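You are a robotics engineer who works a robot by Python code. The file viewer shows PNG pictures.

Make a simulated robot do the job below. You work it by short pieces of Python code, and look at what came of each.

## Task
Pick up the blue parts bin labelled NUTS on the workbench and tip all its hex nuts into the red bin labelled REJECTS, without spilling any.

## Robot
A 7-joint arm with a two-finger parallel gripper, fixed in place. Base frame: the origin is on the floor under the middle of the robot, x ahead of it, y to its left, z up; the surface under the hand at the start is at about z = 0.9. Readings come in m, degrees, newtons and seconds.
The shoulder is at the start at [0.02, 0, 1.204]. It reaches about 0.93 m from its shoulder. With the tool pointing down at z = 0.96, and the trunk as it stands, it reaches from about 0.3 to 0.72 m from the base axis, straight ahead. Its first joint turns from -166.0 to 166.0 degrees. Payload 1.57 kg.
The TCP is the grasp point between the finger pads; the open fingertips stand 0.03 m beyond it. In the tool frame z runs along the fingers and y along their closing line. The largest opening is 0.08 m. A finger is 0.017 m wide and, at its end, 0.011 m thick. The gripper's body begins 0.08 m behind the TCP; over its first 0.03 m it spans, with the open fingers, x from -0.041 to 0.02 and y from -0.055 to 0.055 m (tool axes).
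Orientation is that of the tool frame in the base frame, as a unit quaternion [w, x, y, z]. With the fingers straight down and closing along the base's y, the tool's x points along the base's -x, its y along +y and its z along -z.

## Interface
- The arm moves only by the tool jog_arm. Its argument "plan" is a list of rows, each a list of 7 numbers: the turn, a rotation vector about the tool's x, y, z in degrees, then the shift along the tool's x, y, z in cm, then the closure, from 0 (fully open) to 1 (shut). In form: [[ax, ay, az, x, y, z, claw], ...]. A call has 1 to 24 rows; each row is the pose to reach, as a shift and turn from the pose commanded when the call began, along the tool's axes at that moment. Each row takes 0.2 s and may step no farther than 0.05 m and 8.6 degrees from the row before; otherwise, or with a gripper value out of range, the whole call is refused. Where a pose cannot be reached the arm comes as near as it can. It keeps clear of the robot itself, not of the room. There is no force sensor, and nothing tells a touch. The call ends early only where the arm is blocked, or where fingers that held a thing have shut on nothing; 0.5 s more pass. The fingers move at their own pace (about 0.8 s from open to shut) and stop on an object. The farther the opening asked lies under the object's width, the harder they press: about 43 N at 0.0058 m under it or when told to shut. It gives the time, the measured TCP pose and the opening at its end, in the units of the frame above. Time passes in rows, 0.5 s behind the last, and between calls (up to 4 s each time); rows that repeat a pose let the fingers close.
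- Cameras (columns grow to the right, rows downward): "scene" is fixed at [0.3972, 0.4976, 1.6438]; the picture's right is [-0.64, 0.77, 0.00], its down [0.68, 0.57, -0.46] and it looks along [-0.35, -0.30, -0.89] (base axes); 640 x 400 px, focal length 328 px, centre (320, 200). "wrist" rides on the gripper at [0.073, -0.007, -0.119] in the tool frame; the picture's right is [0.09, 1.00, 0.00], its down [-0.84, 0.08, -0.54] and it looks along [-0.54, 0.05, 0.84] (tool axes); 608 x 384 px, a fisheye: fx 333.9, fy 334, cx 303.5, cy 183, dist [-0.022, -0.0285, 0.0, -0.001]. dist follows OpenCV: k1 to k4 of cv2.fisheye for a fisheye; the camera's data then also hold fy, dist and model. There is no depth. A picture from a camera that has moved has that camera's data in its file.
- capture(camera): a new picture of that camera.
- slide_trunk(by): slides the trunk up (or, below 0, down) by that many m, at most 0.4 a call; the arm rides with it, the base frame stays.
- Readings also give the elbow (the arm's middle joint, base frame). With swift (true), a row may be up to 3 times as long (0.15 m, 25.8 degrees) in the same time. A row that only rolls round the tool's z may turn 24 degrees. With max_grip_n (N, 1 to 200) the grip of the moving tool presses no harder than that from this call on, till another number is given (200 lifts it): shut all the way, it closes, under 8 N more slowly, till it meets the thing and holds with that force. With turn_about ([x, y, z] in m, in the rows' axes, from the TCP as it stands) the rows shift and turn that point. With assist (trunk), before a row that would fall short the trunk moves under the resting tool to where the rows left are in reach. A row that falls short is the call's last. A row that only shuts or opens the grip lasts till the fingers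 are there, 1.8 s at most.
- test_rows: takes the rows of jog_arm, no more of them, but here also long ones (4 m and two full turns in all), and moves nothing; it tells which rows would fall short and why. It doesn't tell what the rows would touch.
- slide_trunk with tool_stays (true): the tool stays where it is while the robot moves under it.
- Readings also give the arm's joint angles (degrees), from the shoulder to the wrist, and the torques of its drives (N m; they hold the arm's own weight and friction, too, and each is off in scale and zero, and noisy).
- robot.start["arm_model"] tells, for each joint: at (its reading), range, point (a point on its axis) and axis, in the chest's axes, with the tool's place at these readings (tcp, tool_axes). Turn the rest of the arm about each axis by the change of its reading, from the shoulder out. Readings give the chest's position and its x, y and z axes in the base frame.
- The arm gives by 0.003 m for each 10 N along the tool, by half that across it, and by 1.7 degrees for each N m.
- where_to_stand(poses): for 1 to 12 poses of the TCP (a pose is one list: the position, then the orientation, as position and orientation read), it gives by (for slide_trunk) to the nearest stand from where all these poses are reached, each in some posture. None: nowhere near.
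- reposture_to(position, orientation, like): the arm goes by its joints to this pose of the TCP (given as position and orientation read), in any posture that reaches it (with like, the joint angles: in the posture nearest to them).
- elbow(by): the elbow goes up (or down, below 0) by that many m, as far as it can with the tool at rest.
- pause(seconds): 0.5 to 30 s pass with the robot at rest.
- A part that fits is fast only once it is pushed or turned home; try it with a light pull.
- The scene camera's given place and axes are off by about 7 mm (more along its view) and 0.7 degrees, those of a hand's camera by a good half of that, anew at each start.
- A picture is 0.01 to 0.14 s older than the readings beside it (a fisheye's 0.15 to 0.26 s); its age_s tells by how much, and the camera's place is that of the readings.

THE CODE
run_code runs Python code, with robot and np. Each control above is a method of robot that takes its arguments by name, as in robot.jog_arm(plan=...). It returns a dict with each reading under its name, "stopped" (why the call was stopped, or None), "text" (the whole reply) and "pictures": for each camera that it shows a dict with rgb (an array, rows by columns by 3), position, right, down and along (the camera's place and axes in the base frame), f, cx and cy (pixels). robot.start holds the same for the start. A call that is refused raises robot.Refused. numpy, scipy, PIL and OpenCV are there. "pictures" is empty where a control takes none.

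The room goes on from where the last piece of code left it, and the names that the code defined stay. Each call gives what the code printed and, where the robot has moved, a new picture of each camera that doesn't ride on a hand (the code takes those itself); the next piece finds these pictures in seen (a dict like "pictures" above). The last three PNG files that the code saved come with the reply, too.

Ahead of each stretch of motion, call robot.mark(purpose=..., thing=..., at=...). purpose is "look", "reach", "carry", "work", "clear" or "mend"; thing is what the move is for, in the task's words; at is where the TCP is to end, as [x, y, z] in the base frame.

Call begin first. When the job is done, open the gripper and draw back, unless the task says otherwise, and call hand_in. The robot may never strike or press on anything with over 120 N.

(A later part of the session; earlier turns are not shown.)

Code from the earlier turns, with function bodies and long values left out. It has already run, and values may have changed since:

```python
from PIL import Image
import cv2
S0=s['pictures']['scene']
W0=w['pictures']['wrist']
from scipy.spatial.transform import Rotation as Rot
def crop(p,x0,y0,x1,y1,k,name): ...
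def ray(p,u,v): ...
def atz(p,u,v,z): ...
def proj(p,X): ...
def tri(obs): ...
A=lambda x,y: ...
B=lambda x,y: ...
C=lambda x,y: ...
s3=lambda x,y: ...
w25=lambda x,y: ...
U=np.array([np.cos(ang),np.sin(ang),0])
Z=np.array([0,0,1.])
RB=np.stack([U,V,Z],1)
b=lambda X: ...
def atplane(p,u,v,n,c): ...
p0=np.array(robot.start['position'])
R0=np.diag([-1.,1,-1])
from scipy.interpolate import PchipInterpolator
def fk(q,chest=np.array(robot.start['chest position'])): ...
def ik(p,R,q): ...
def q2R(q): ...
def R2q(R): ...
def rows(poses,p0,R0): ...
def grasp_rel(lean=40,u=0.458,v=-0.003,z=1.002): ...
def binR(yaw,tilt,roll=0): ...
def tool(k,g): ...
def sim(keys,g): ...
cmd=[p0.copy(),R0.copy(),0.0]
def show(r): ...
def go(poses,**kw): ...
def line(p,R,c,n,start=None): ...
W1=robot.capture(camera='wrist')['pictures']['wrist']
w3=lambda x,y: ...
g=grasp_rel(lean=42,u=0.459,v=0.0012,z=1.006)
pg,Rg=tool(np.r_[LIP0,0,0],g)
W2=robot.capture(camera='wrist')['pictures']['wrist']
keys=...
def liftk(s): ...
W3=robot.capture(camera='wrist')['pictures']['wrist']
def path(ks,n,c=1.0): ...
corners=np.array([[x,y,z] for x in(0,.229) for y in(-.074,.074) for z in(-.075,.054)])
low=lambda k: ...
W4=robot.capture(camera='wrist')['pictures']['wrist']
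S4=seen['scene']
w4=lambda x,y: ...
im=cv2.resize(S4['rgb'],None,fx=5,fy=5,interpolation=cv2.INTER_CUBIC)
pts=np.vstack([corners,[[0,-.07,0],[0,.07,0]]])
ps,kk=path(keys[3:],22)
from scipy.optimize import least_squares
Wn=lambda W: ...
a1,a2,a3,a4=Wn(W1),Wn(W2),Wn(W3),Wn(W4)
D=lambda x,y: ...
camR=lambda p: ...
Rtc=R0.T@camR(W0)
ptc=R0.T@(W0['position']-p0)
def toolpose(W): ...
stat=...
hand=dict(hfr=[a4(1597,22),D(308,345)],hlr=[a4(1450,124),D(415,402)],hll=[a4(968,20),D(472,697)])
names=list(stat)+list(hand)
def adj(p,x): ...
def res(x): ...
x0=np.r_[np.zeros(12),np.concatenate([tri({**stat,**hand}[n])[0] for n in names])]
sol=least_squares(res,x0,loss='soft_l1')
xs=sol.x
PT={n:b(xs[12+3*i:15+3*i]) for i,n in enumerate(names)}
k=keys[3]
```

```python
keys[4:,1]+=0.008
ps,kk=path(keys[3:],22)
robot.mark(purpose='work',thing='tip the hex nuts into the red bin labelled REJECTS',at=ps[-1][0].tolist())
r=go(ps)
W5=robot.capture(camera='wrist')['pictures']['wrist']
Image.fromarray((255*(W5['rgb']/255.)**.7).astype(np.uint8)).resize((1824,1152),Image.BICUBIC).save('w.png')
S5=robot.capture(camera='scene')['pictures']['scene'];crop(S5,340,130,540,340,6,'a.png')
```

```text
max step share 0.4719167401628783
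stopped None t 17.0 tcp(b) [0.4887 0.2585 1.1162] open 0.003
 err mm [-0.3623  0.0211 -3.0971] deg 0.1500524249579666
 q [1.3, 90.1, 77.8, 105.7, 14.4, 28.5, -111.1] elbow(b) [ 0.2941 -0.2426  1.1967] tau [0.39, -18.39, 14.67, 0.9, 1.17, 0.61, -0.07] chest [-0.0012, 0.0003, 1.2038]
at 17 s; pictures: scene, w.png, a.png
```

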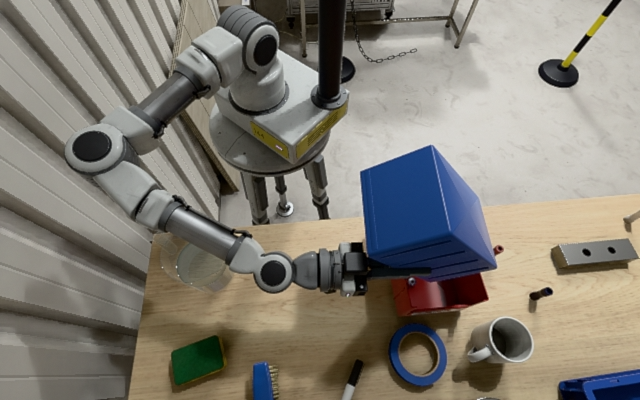

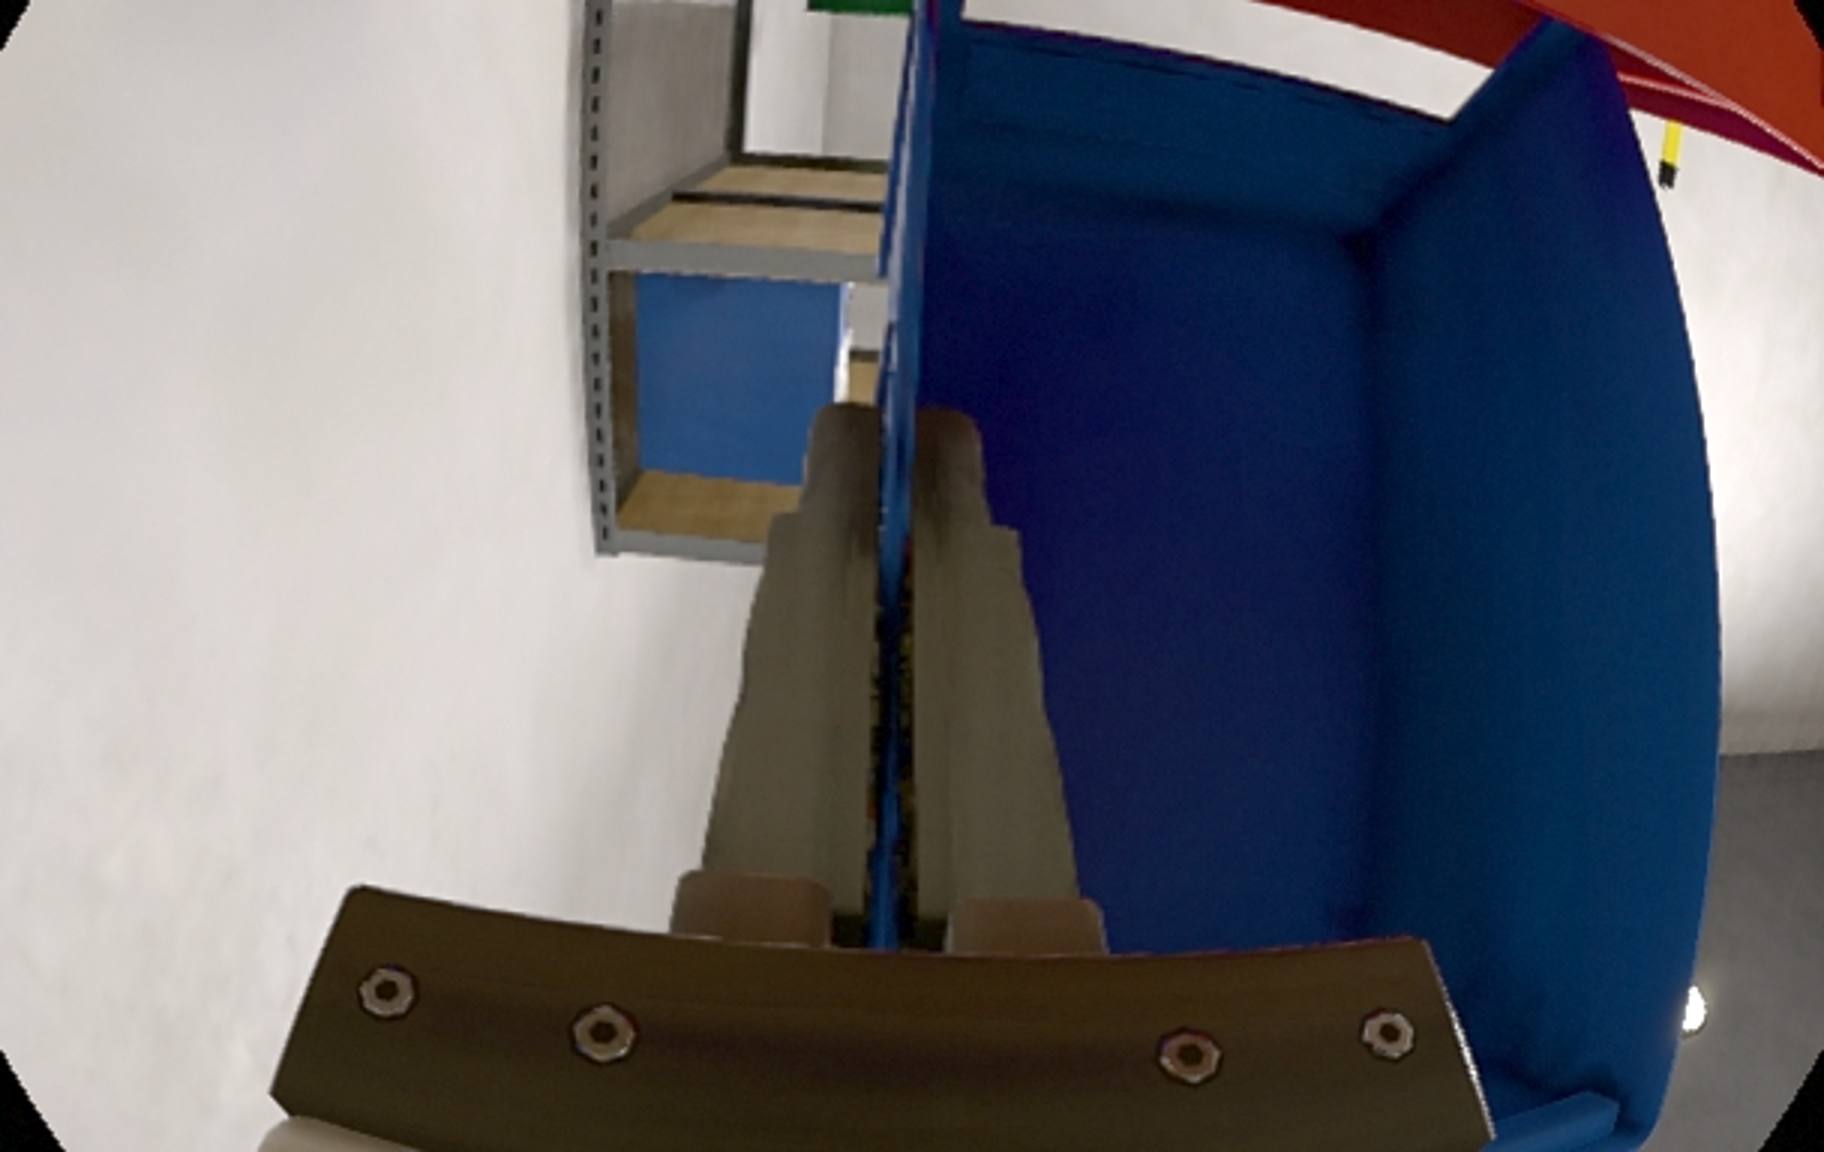

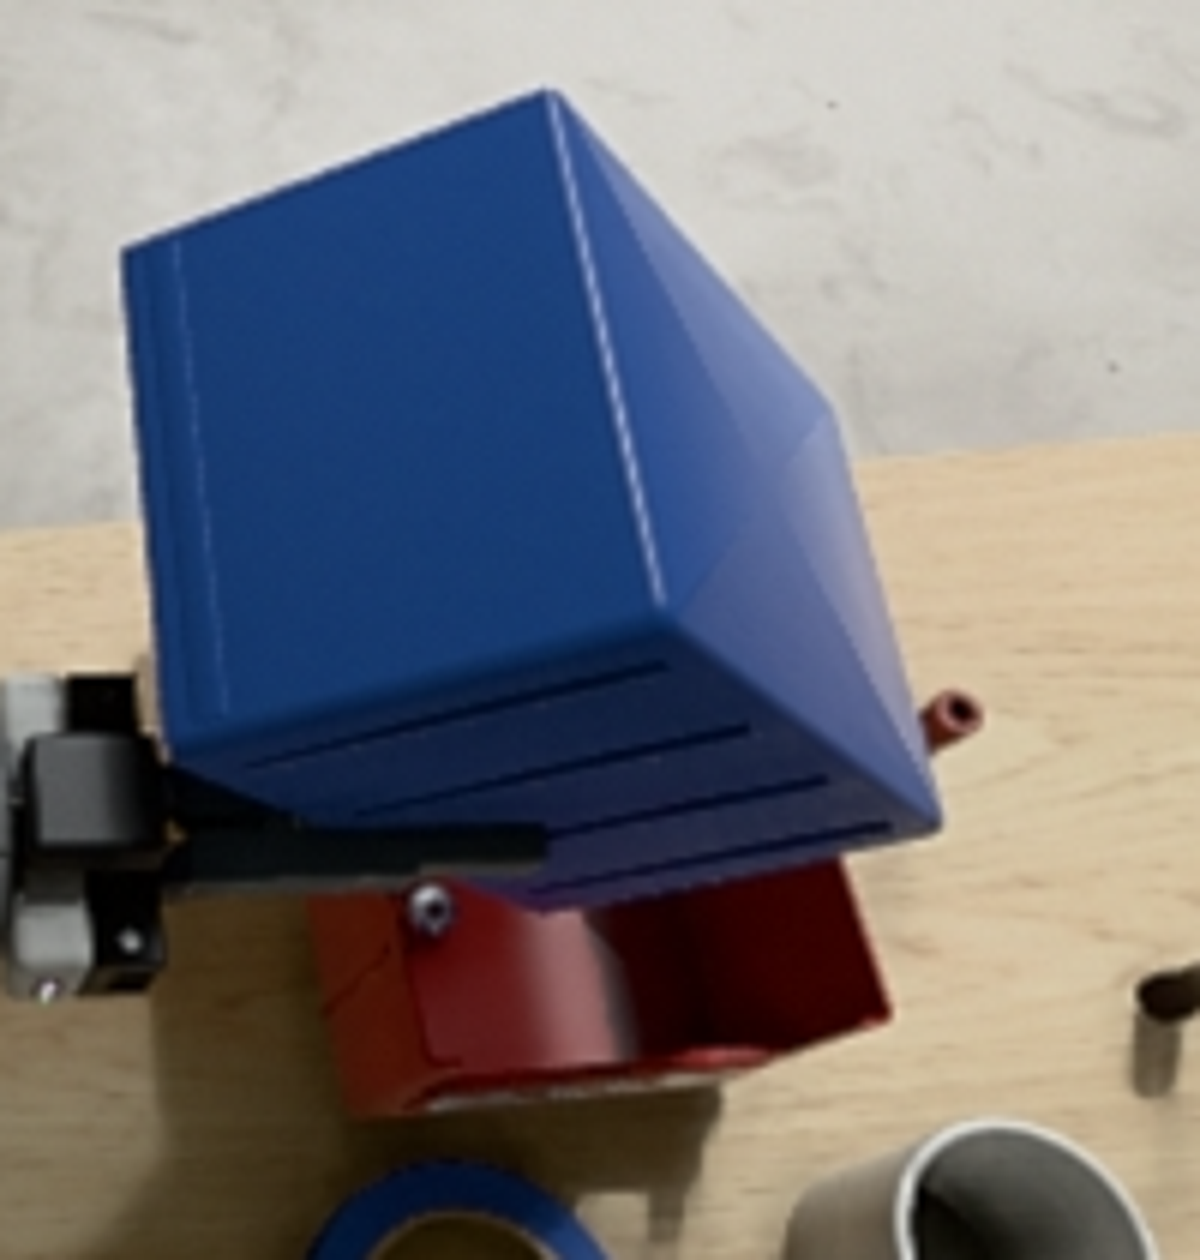

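```python
back=[keys[-1],[.42,.345,1.078,86,105],[.40,.27,1.10,65,70],[.365,.16,1.128,32,32],[.339,.08,1.128,4,4]]
ps,kk=path(back,24)
print([float(round(low(k),3)) for k in kk])
t=robot.test_rows(plan=rows(ps,cmd[0],cmd[1]))['text'];print(t)
assert 'every row is in reach' in t
robot.mark(purpose='carry',thing='blue parts bin labelled NUTS',at=pg.tolist())
r=go(ps)
assert r['stopped'] is None and r['opening']>0.002
K1=np.array(back[-1],float);n=10
r=go([(*tool(liftk(.5+.5*np.cos(np.pi*i/n)),g),1.0) for i in range(1,n+1)])
W6=robot.capture(camera='wrist')['pictures']['wrist']
Image.fromarray(W6['rgb']).resize((1824,1152),Image.BICUBIC).save('w.png')
S6=robot.capture(camera='scene')['pictures']['scene'];S6g=dict(S6,rgb=(255*(S6['rgb']/255.)**.65).astype(np.uint8));crop(S6g,245,180,500,350,6,'a.png')
```

```text
max step share 0.9441084234553682
[1.015, 1.023, 1.035, 1.05, 1.065, 1.077, 1.088, 1.084, 1.079, 1.075, 1.072, 1.07, 1.07, 1.069, 1.068, 1.067, 1.064, 1.06, 1.058, 1.056, 1.054, 1.054, 1.053, 1.053]
every row is in reach
stopped None t 22.3 tcp(b) [0.4653 0.0176 1.1675] open 0.003
 err mm [ 1.6894 -0.0303 -0.0045] deg 0.3753423397749779
 q [-37.2, 42.6, 17.4, 72.1, -7.5, 104.7, 7.6] elbow(b) [ 0.2824 -0.0314  1.4453] tau [-0.14, -22.55, 3.34, -5.24, 0.35, 0.92, -0.42] chest [-0.0011, 0.0001, 1.2038]
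stopped None t 24.7 tcp(b) [0.4587 0.0004 1.0068] open 0.003
 err mm [ 0.3267 -0.8451  0.8   ] deg 1.2686343719235744
 q [-35.7, 57.2, 14.7, 75.7, -8.1, 90.3, 7.8] elbow(b) [ 0.3312 -0.0492  1.371 ] tau [-0.63, -22.34, 3.2, -3.24, 0.11, 0.58, -0.12] chest [-0.0013, 0.0, 1.2039]
at 25 s; pictures: scene, w.png, a.png
```

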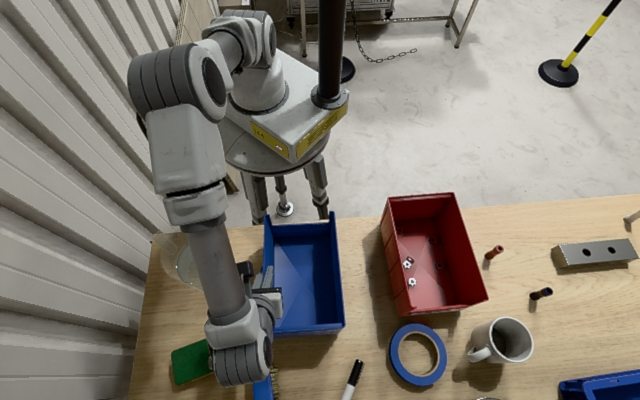

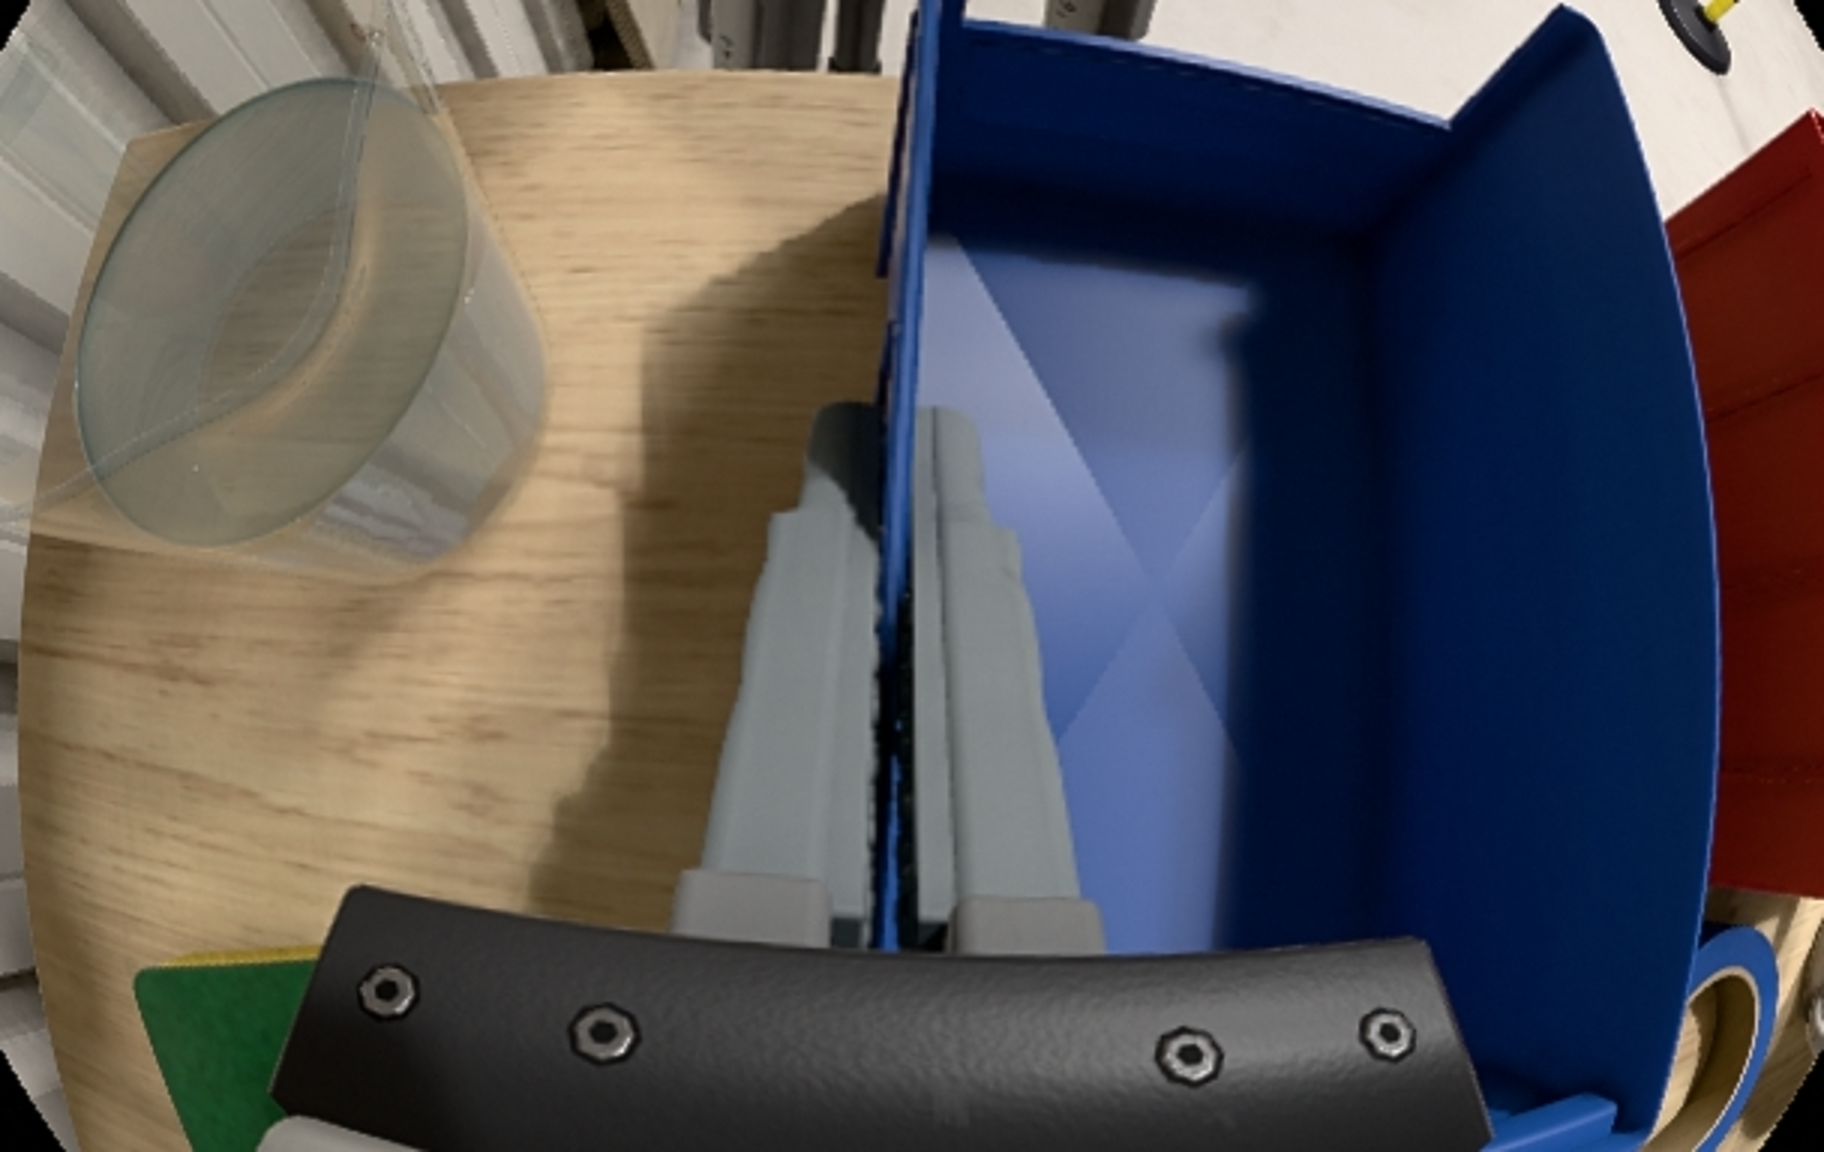

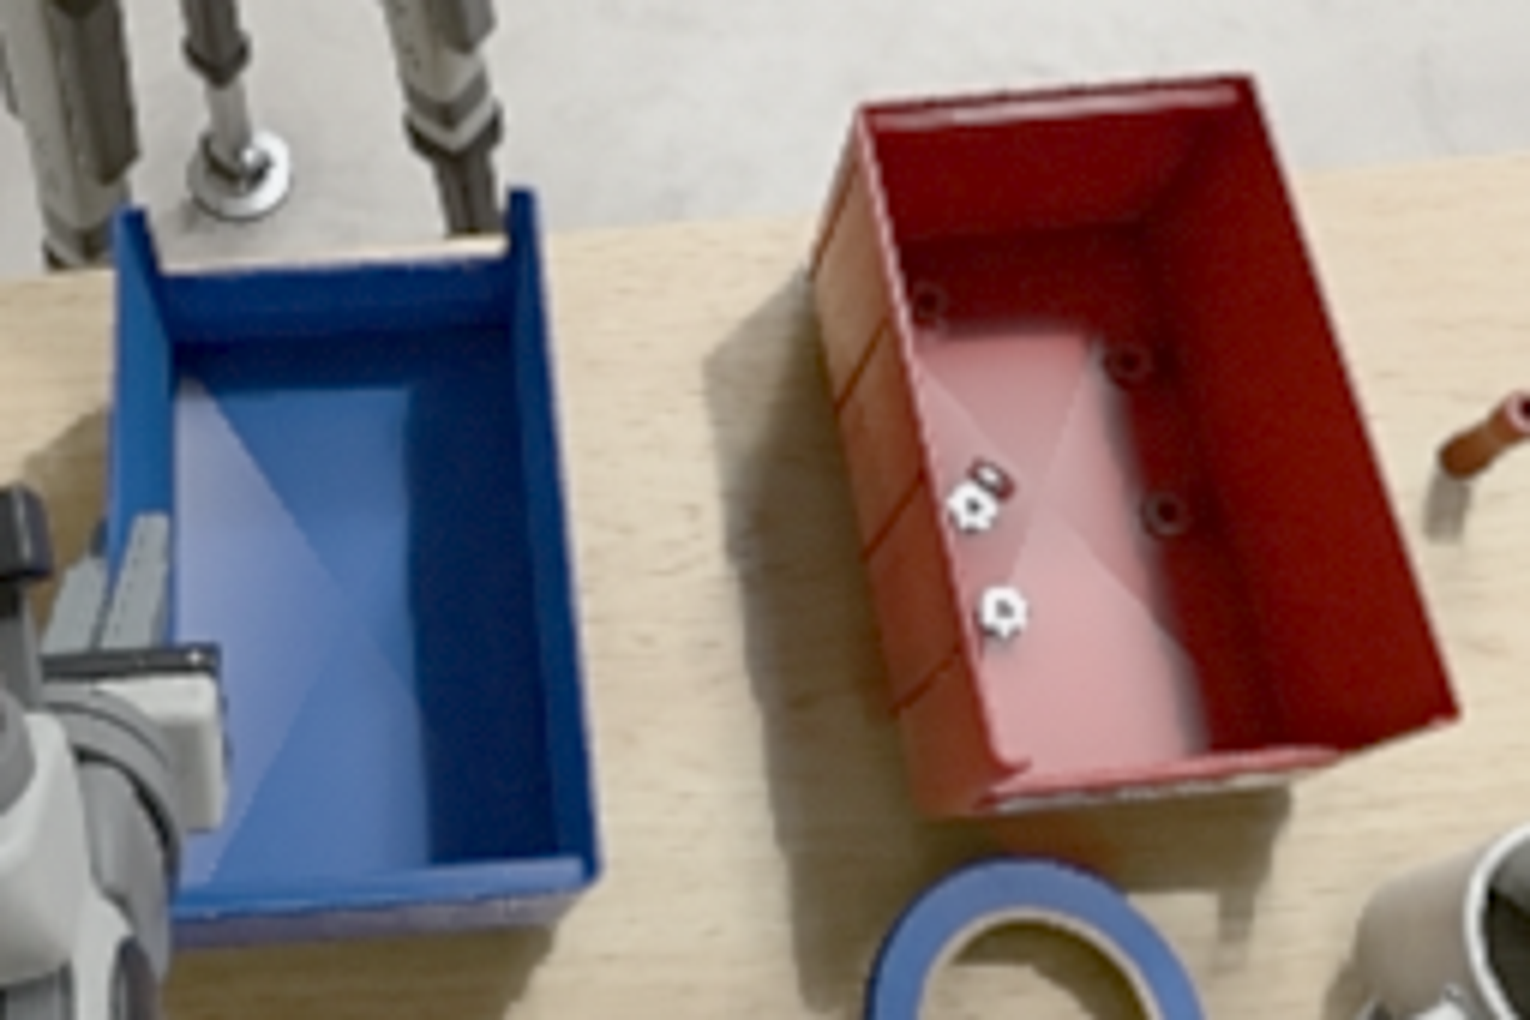

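```python
pe=pg+0.19*Z+0.015*U
Re=RB@grasp_rel(lean=30)[1]
robot.mark(purpose='clear',thing='blue parts bin labelled NUTS',at=pe.tolist())
r=go([(pg,Rg,0.55)]+line(pe,Re,0.0,9,start=(pg,Rg,0.55)))
S7=robot.capture(camera='scene')['pictures']['scene'];crop(dict(S7,rgb=(255*(S7['rgb']/255.)**.6).astype(np.uint8)),370,180,500,330,8,'a.png')
Image.fromarray(np.vstack([S0['rgb'][170:],S7['rgb'][170:]])).resize((1600,1150),Image.BICUBIC).save('b.png')
W7=robot.capture(camera='wrist')['pictures']['wrist']
Image.fromarray(W7['rgb']).resize((1520,960),Image.BICUBIC).save('w.png')
```

```text
stopped None t 27.2 tcp(b) [0.472  0.0029 1.1954] open 0.0785
 err mm [-2.6719 -0.1514 -0.6   ] deg 0.22342649210519924
 q [-35.0, 36.9, 16.5, 73.9, -6.3, 100.2, 8.0] elbow(b) [ 0.2588 -0.0401  1.4709] tau [0.1, -19.13, 2.61, -4.85, 0.01, 0.42, -0.24] chest [-0.0014, 0.0, 1.2038]
at 27 s; pictures: scene, a.png, b.png, w.png
```

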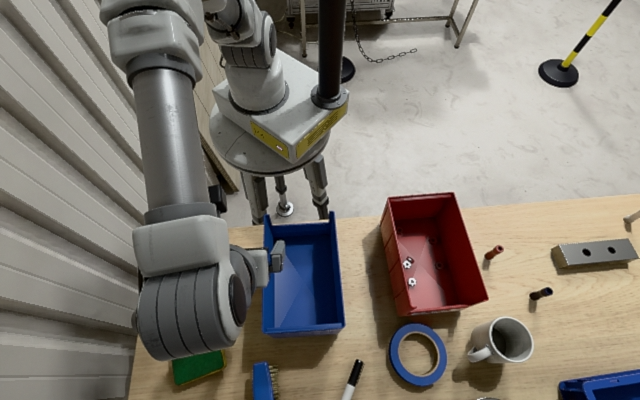

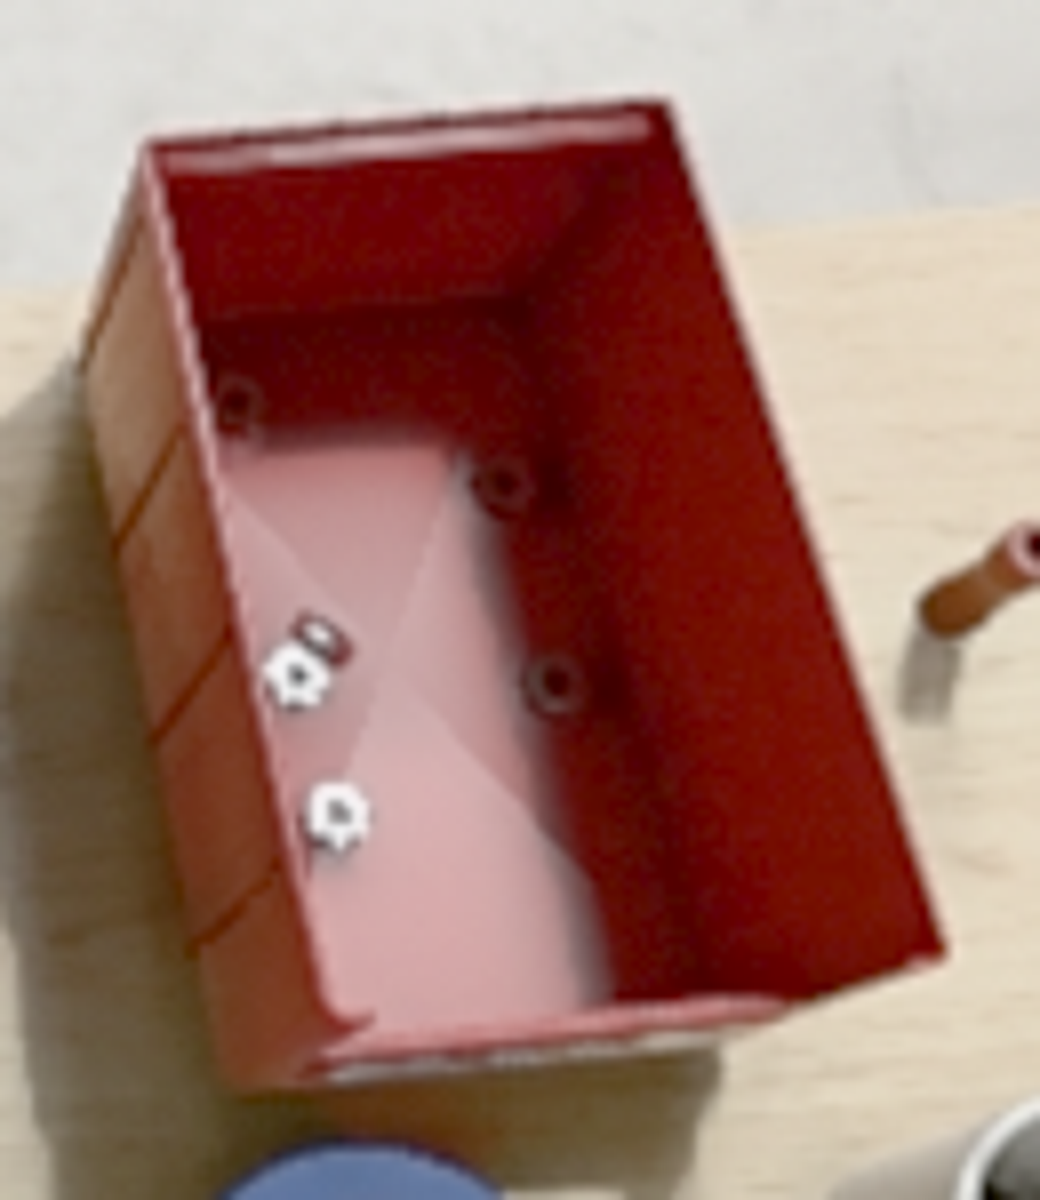

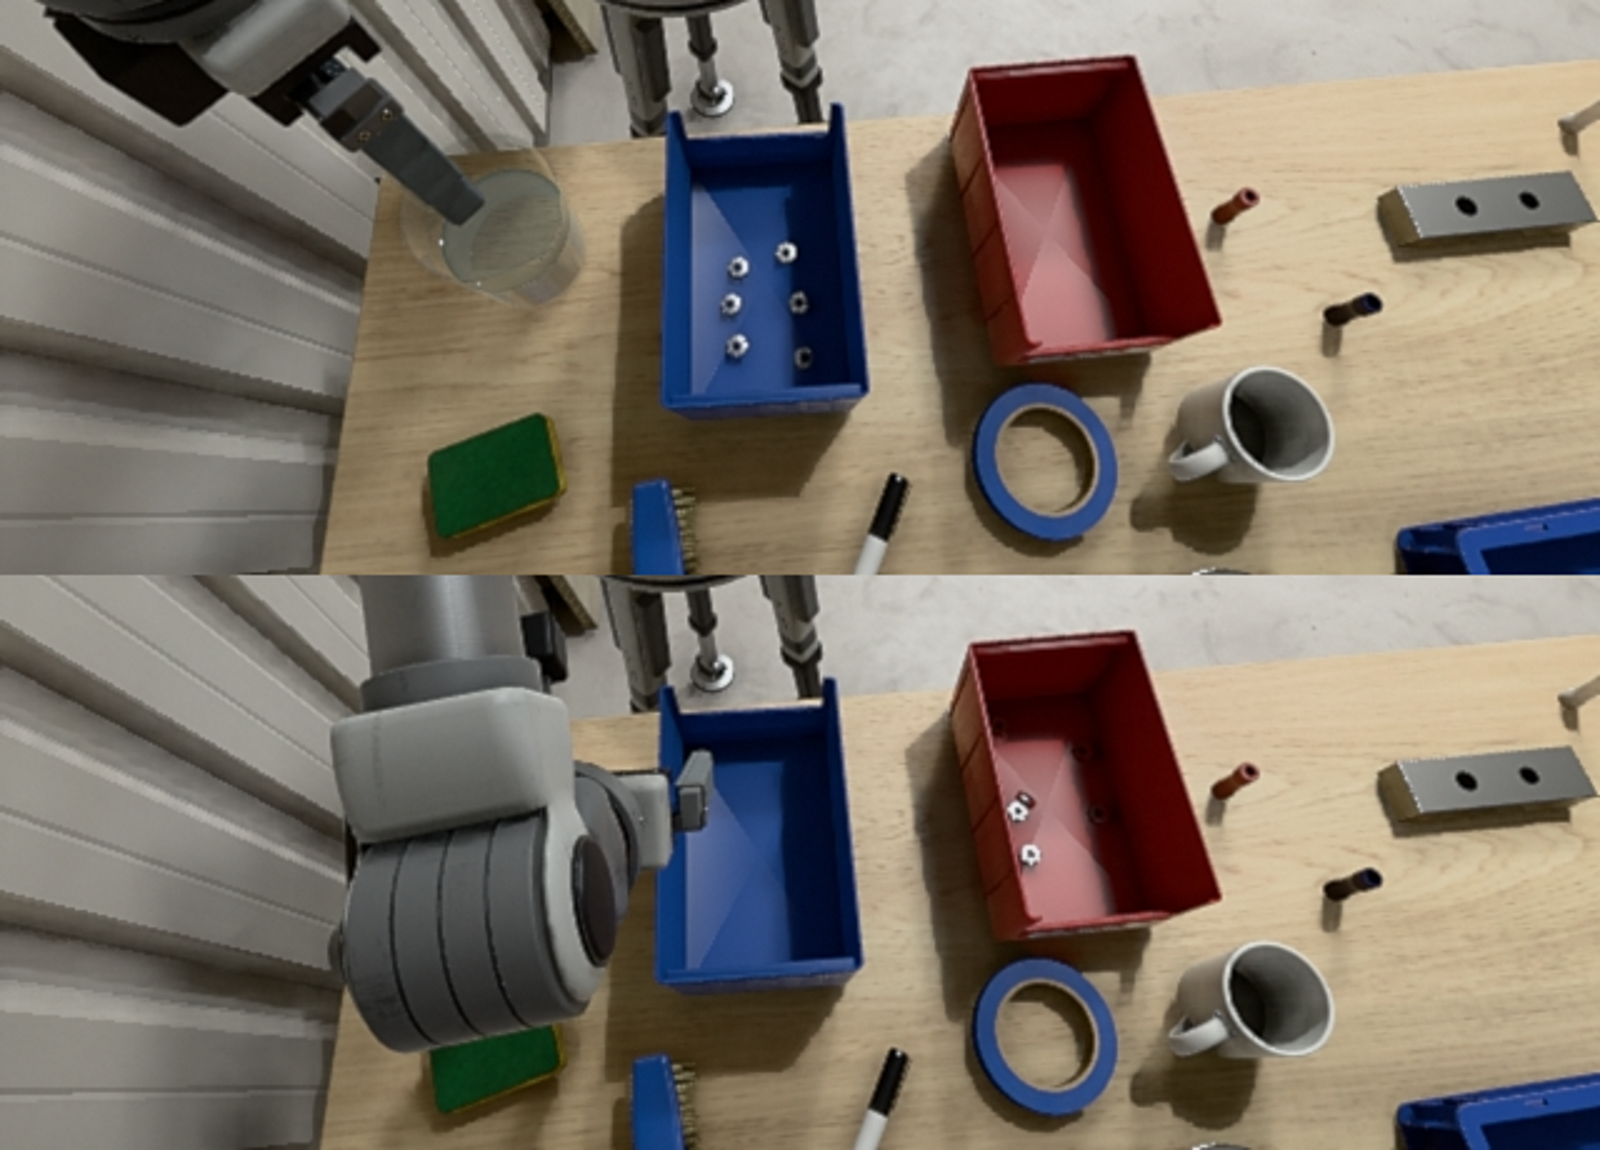

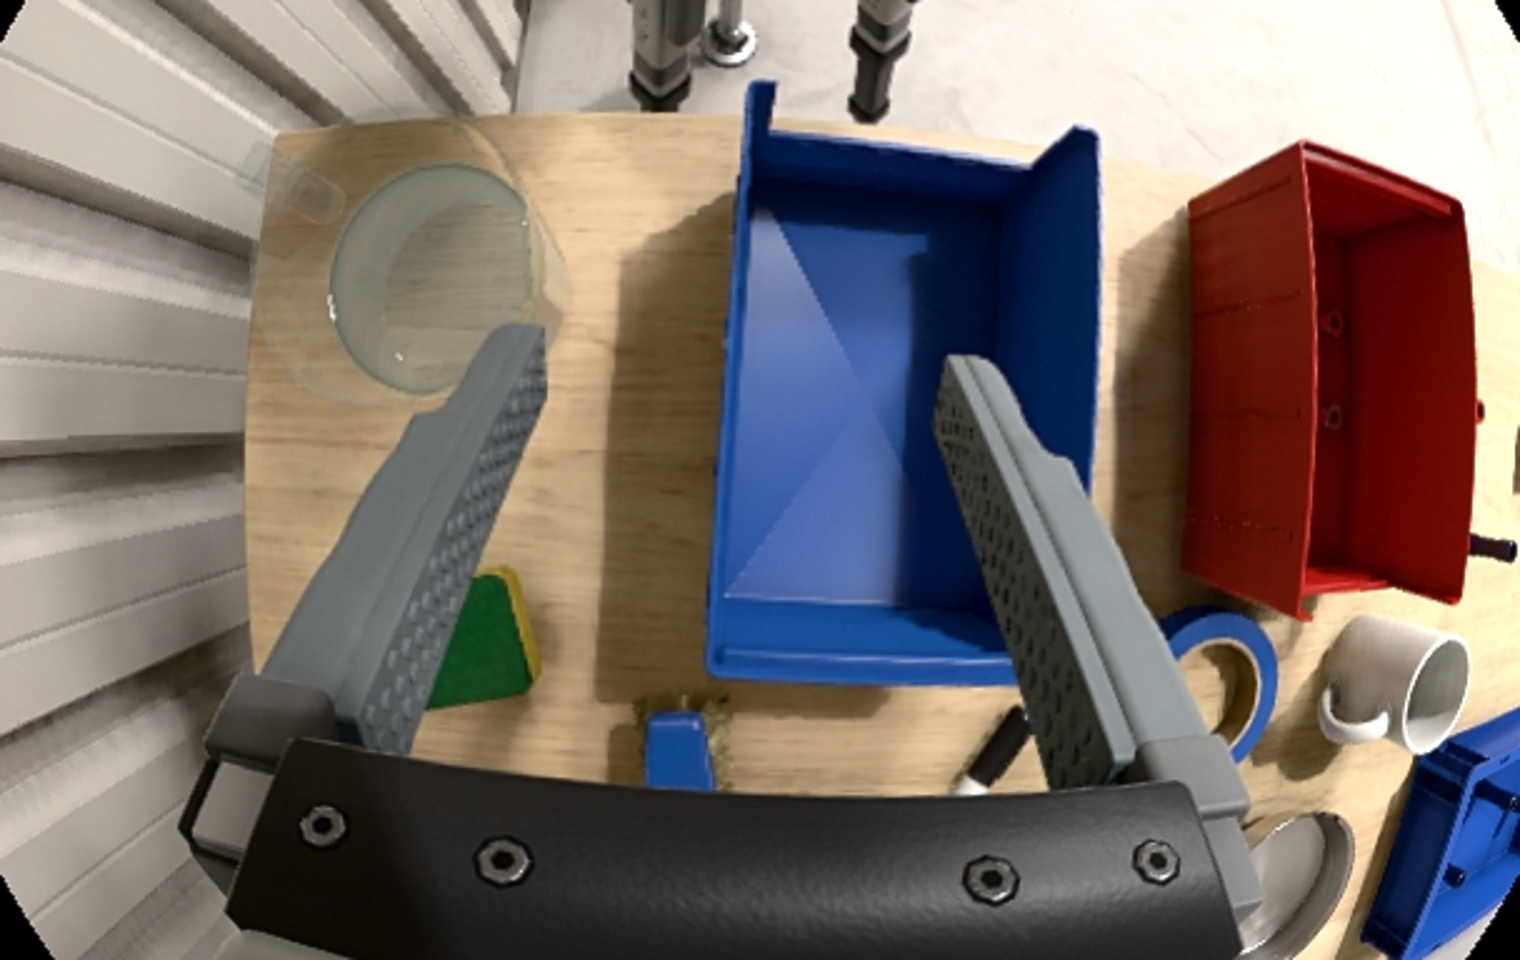

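Request:
hand_in()

```text
Handed in.
```

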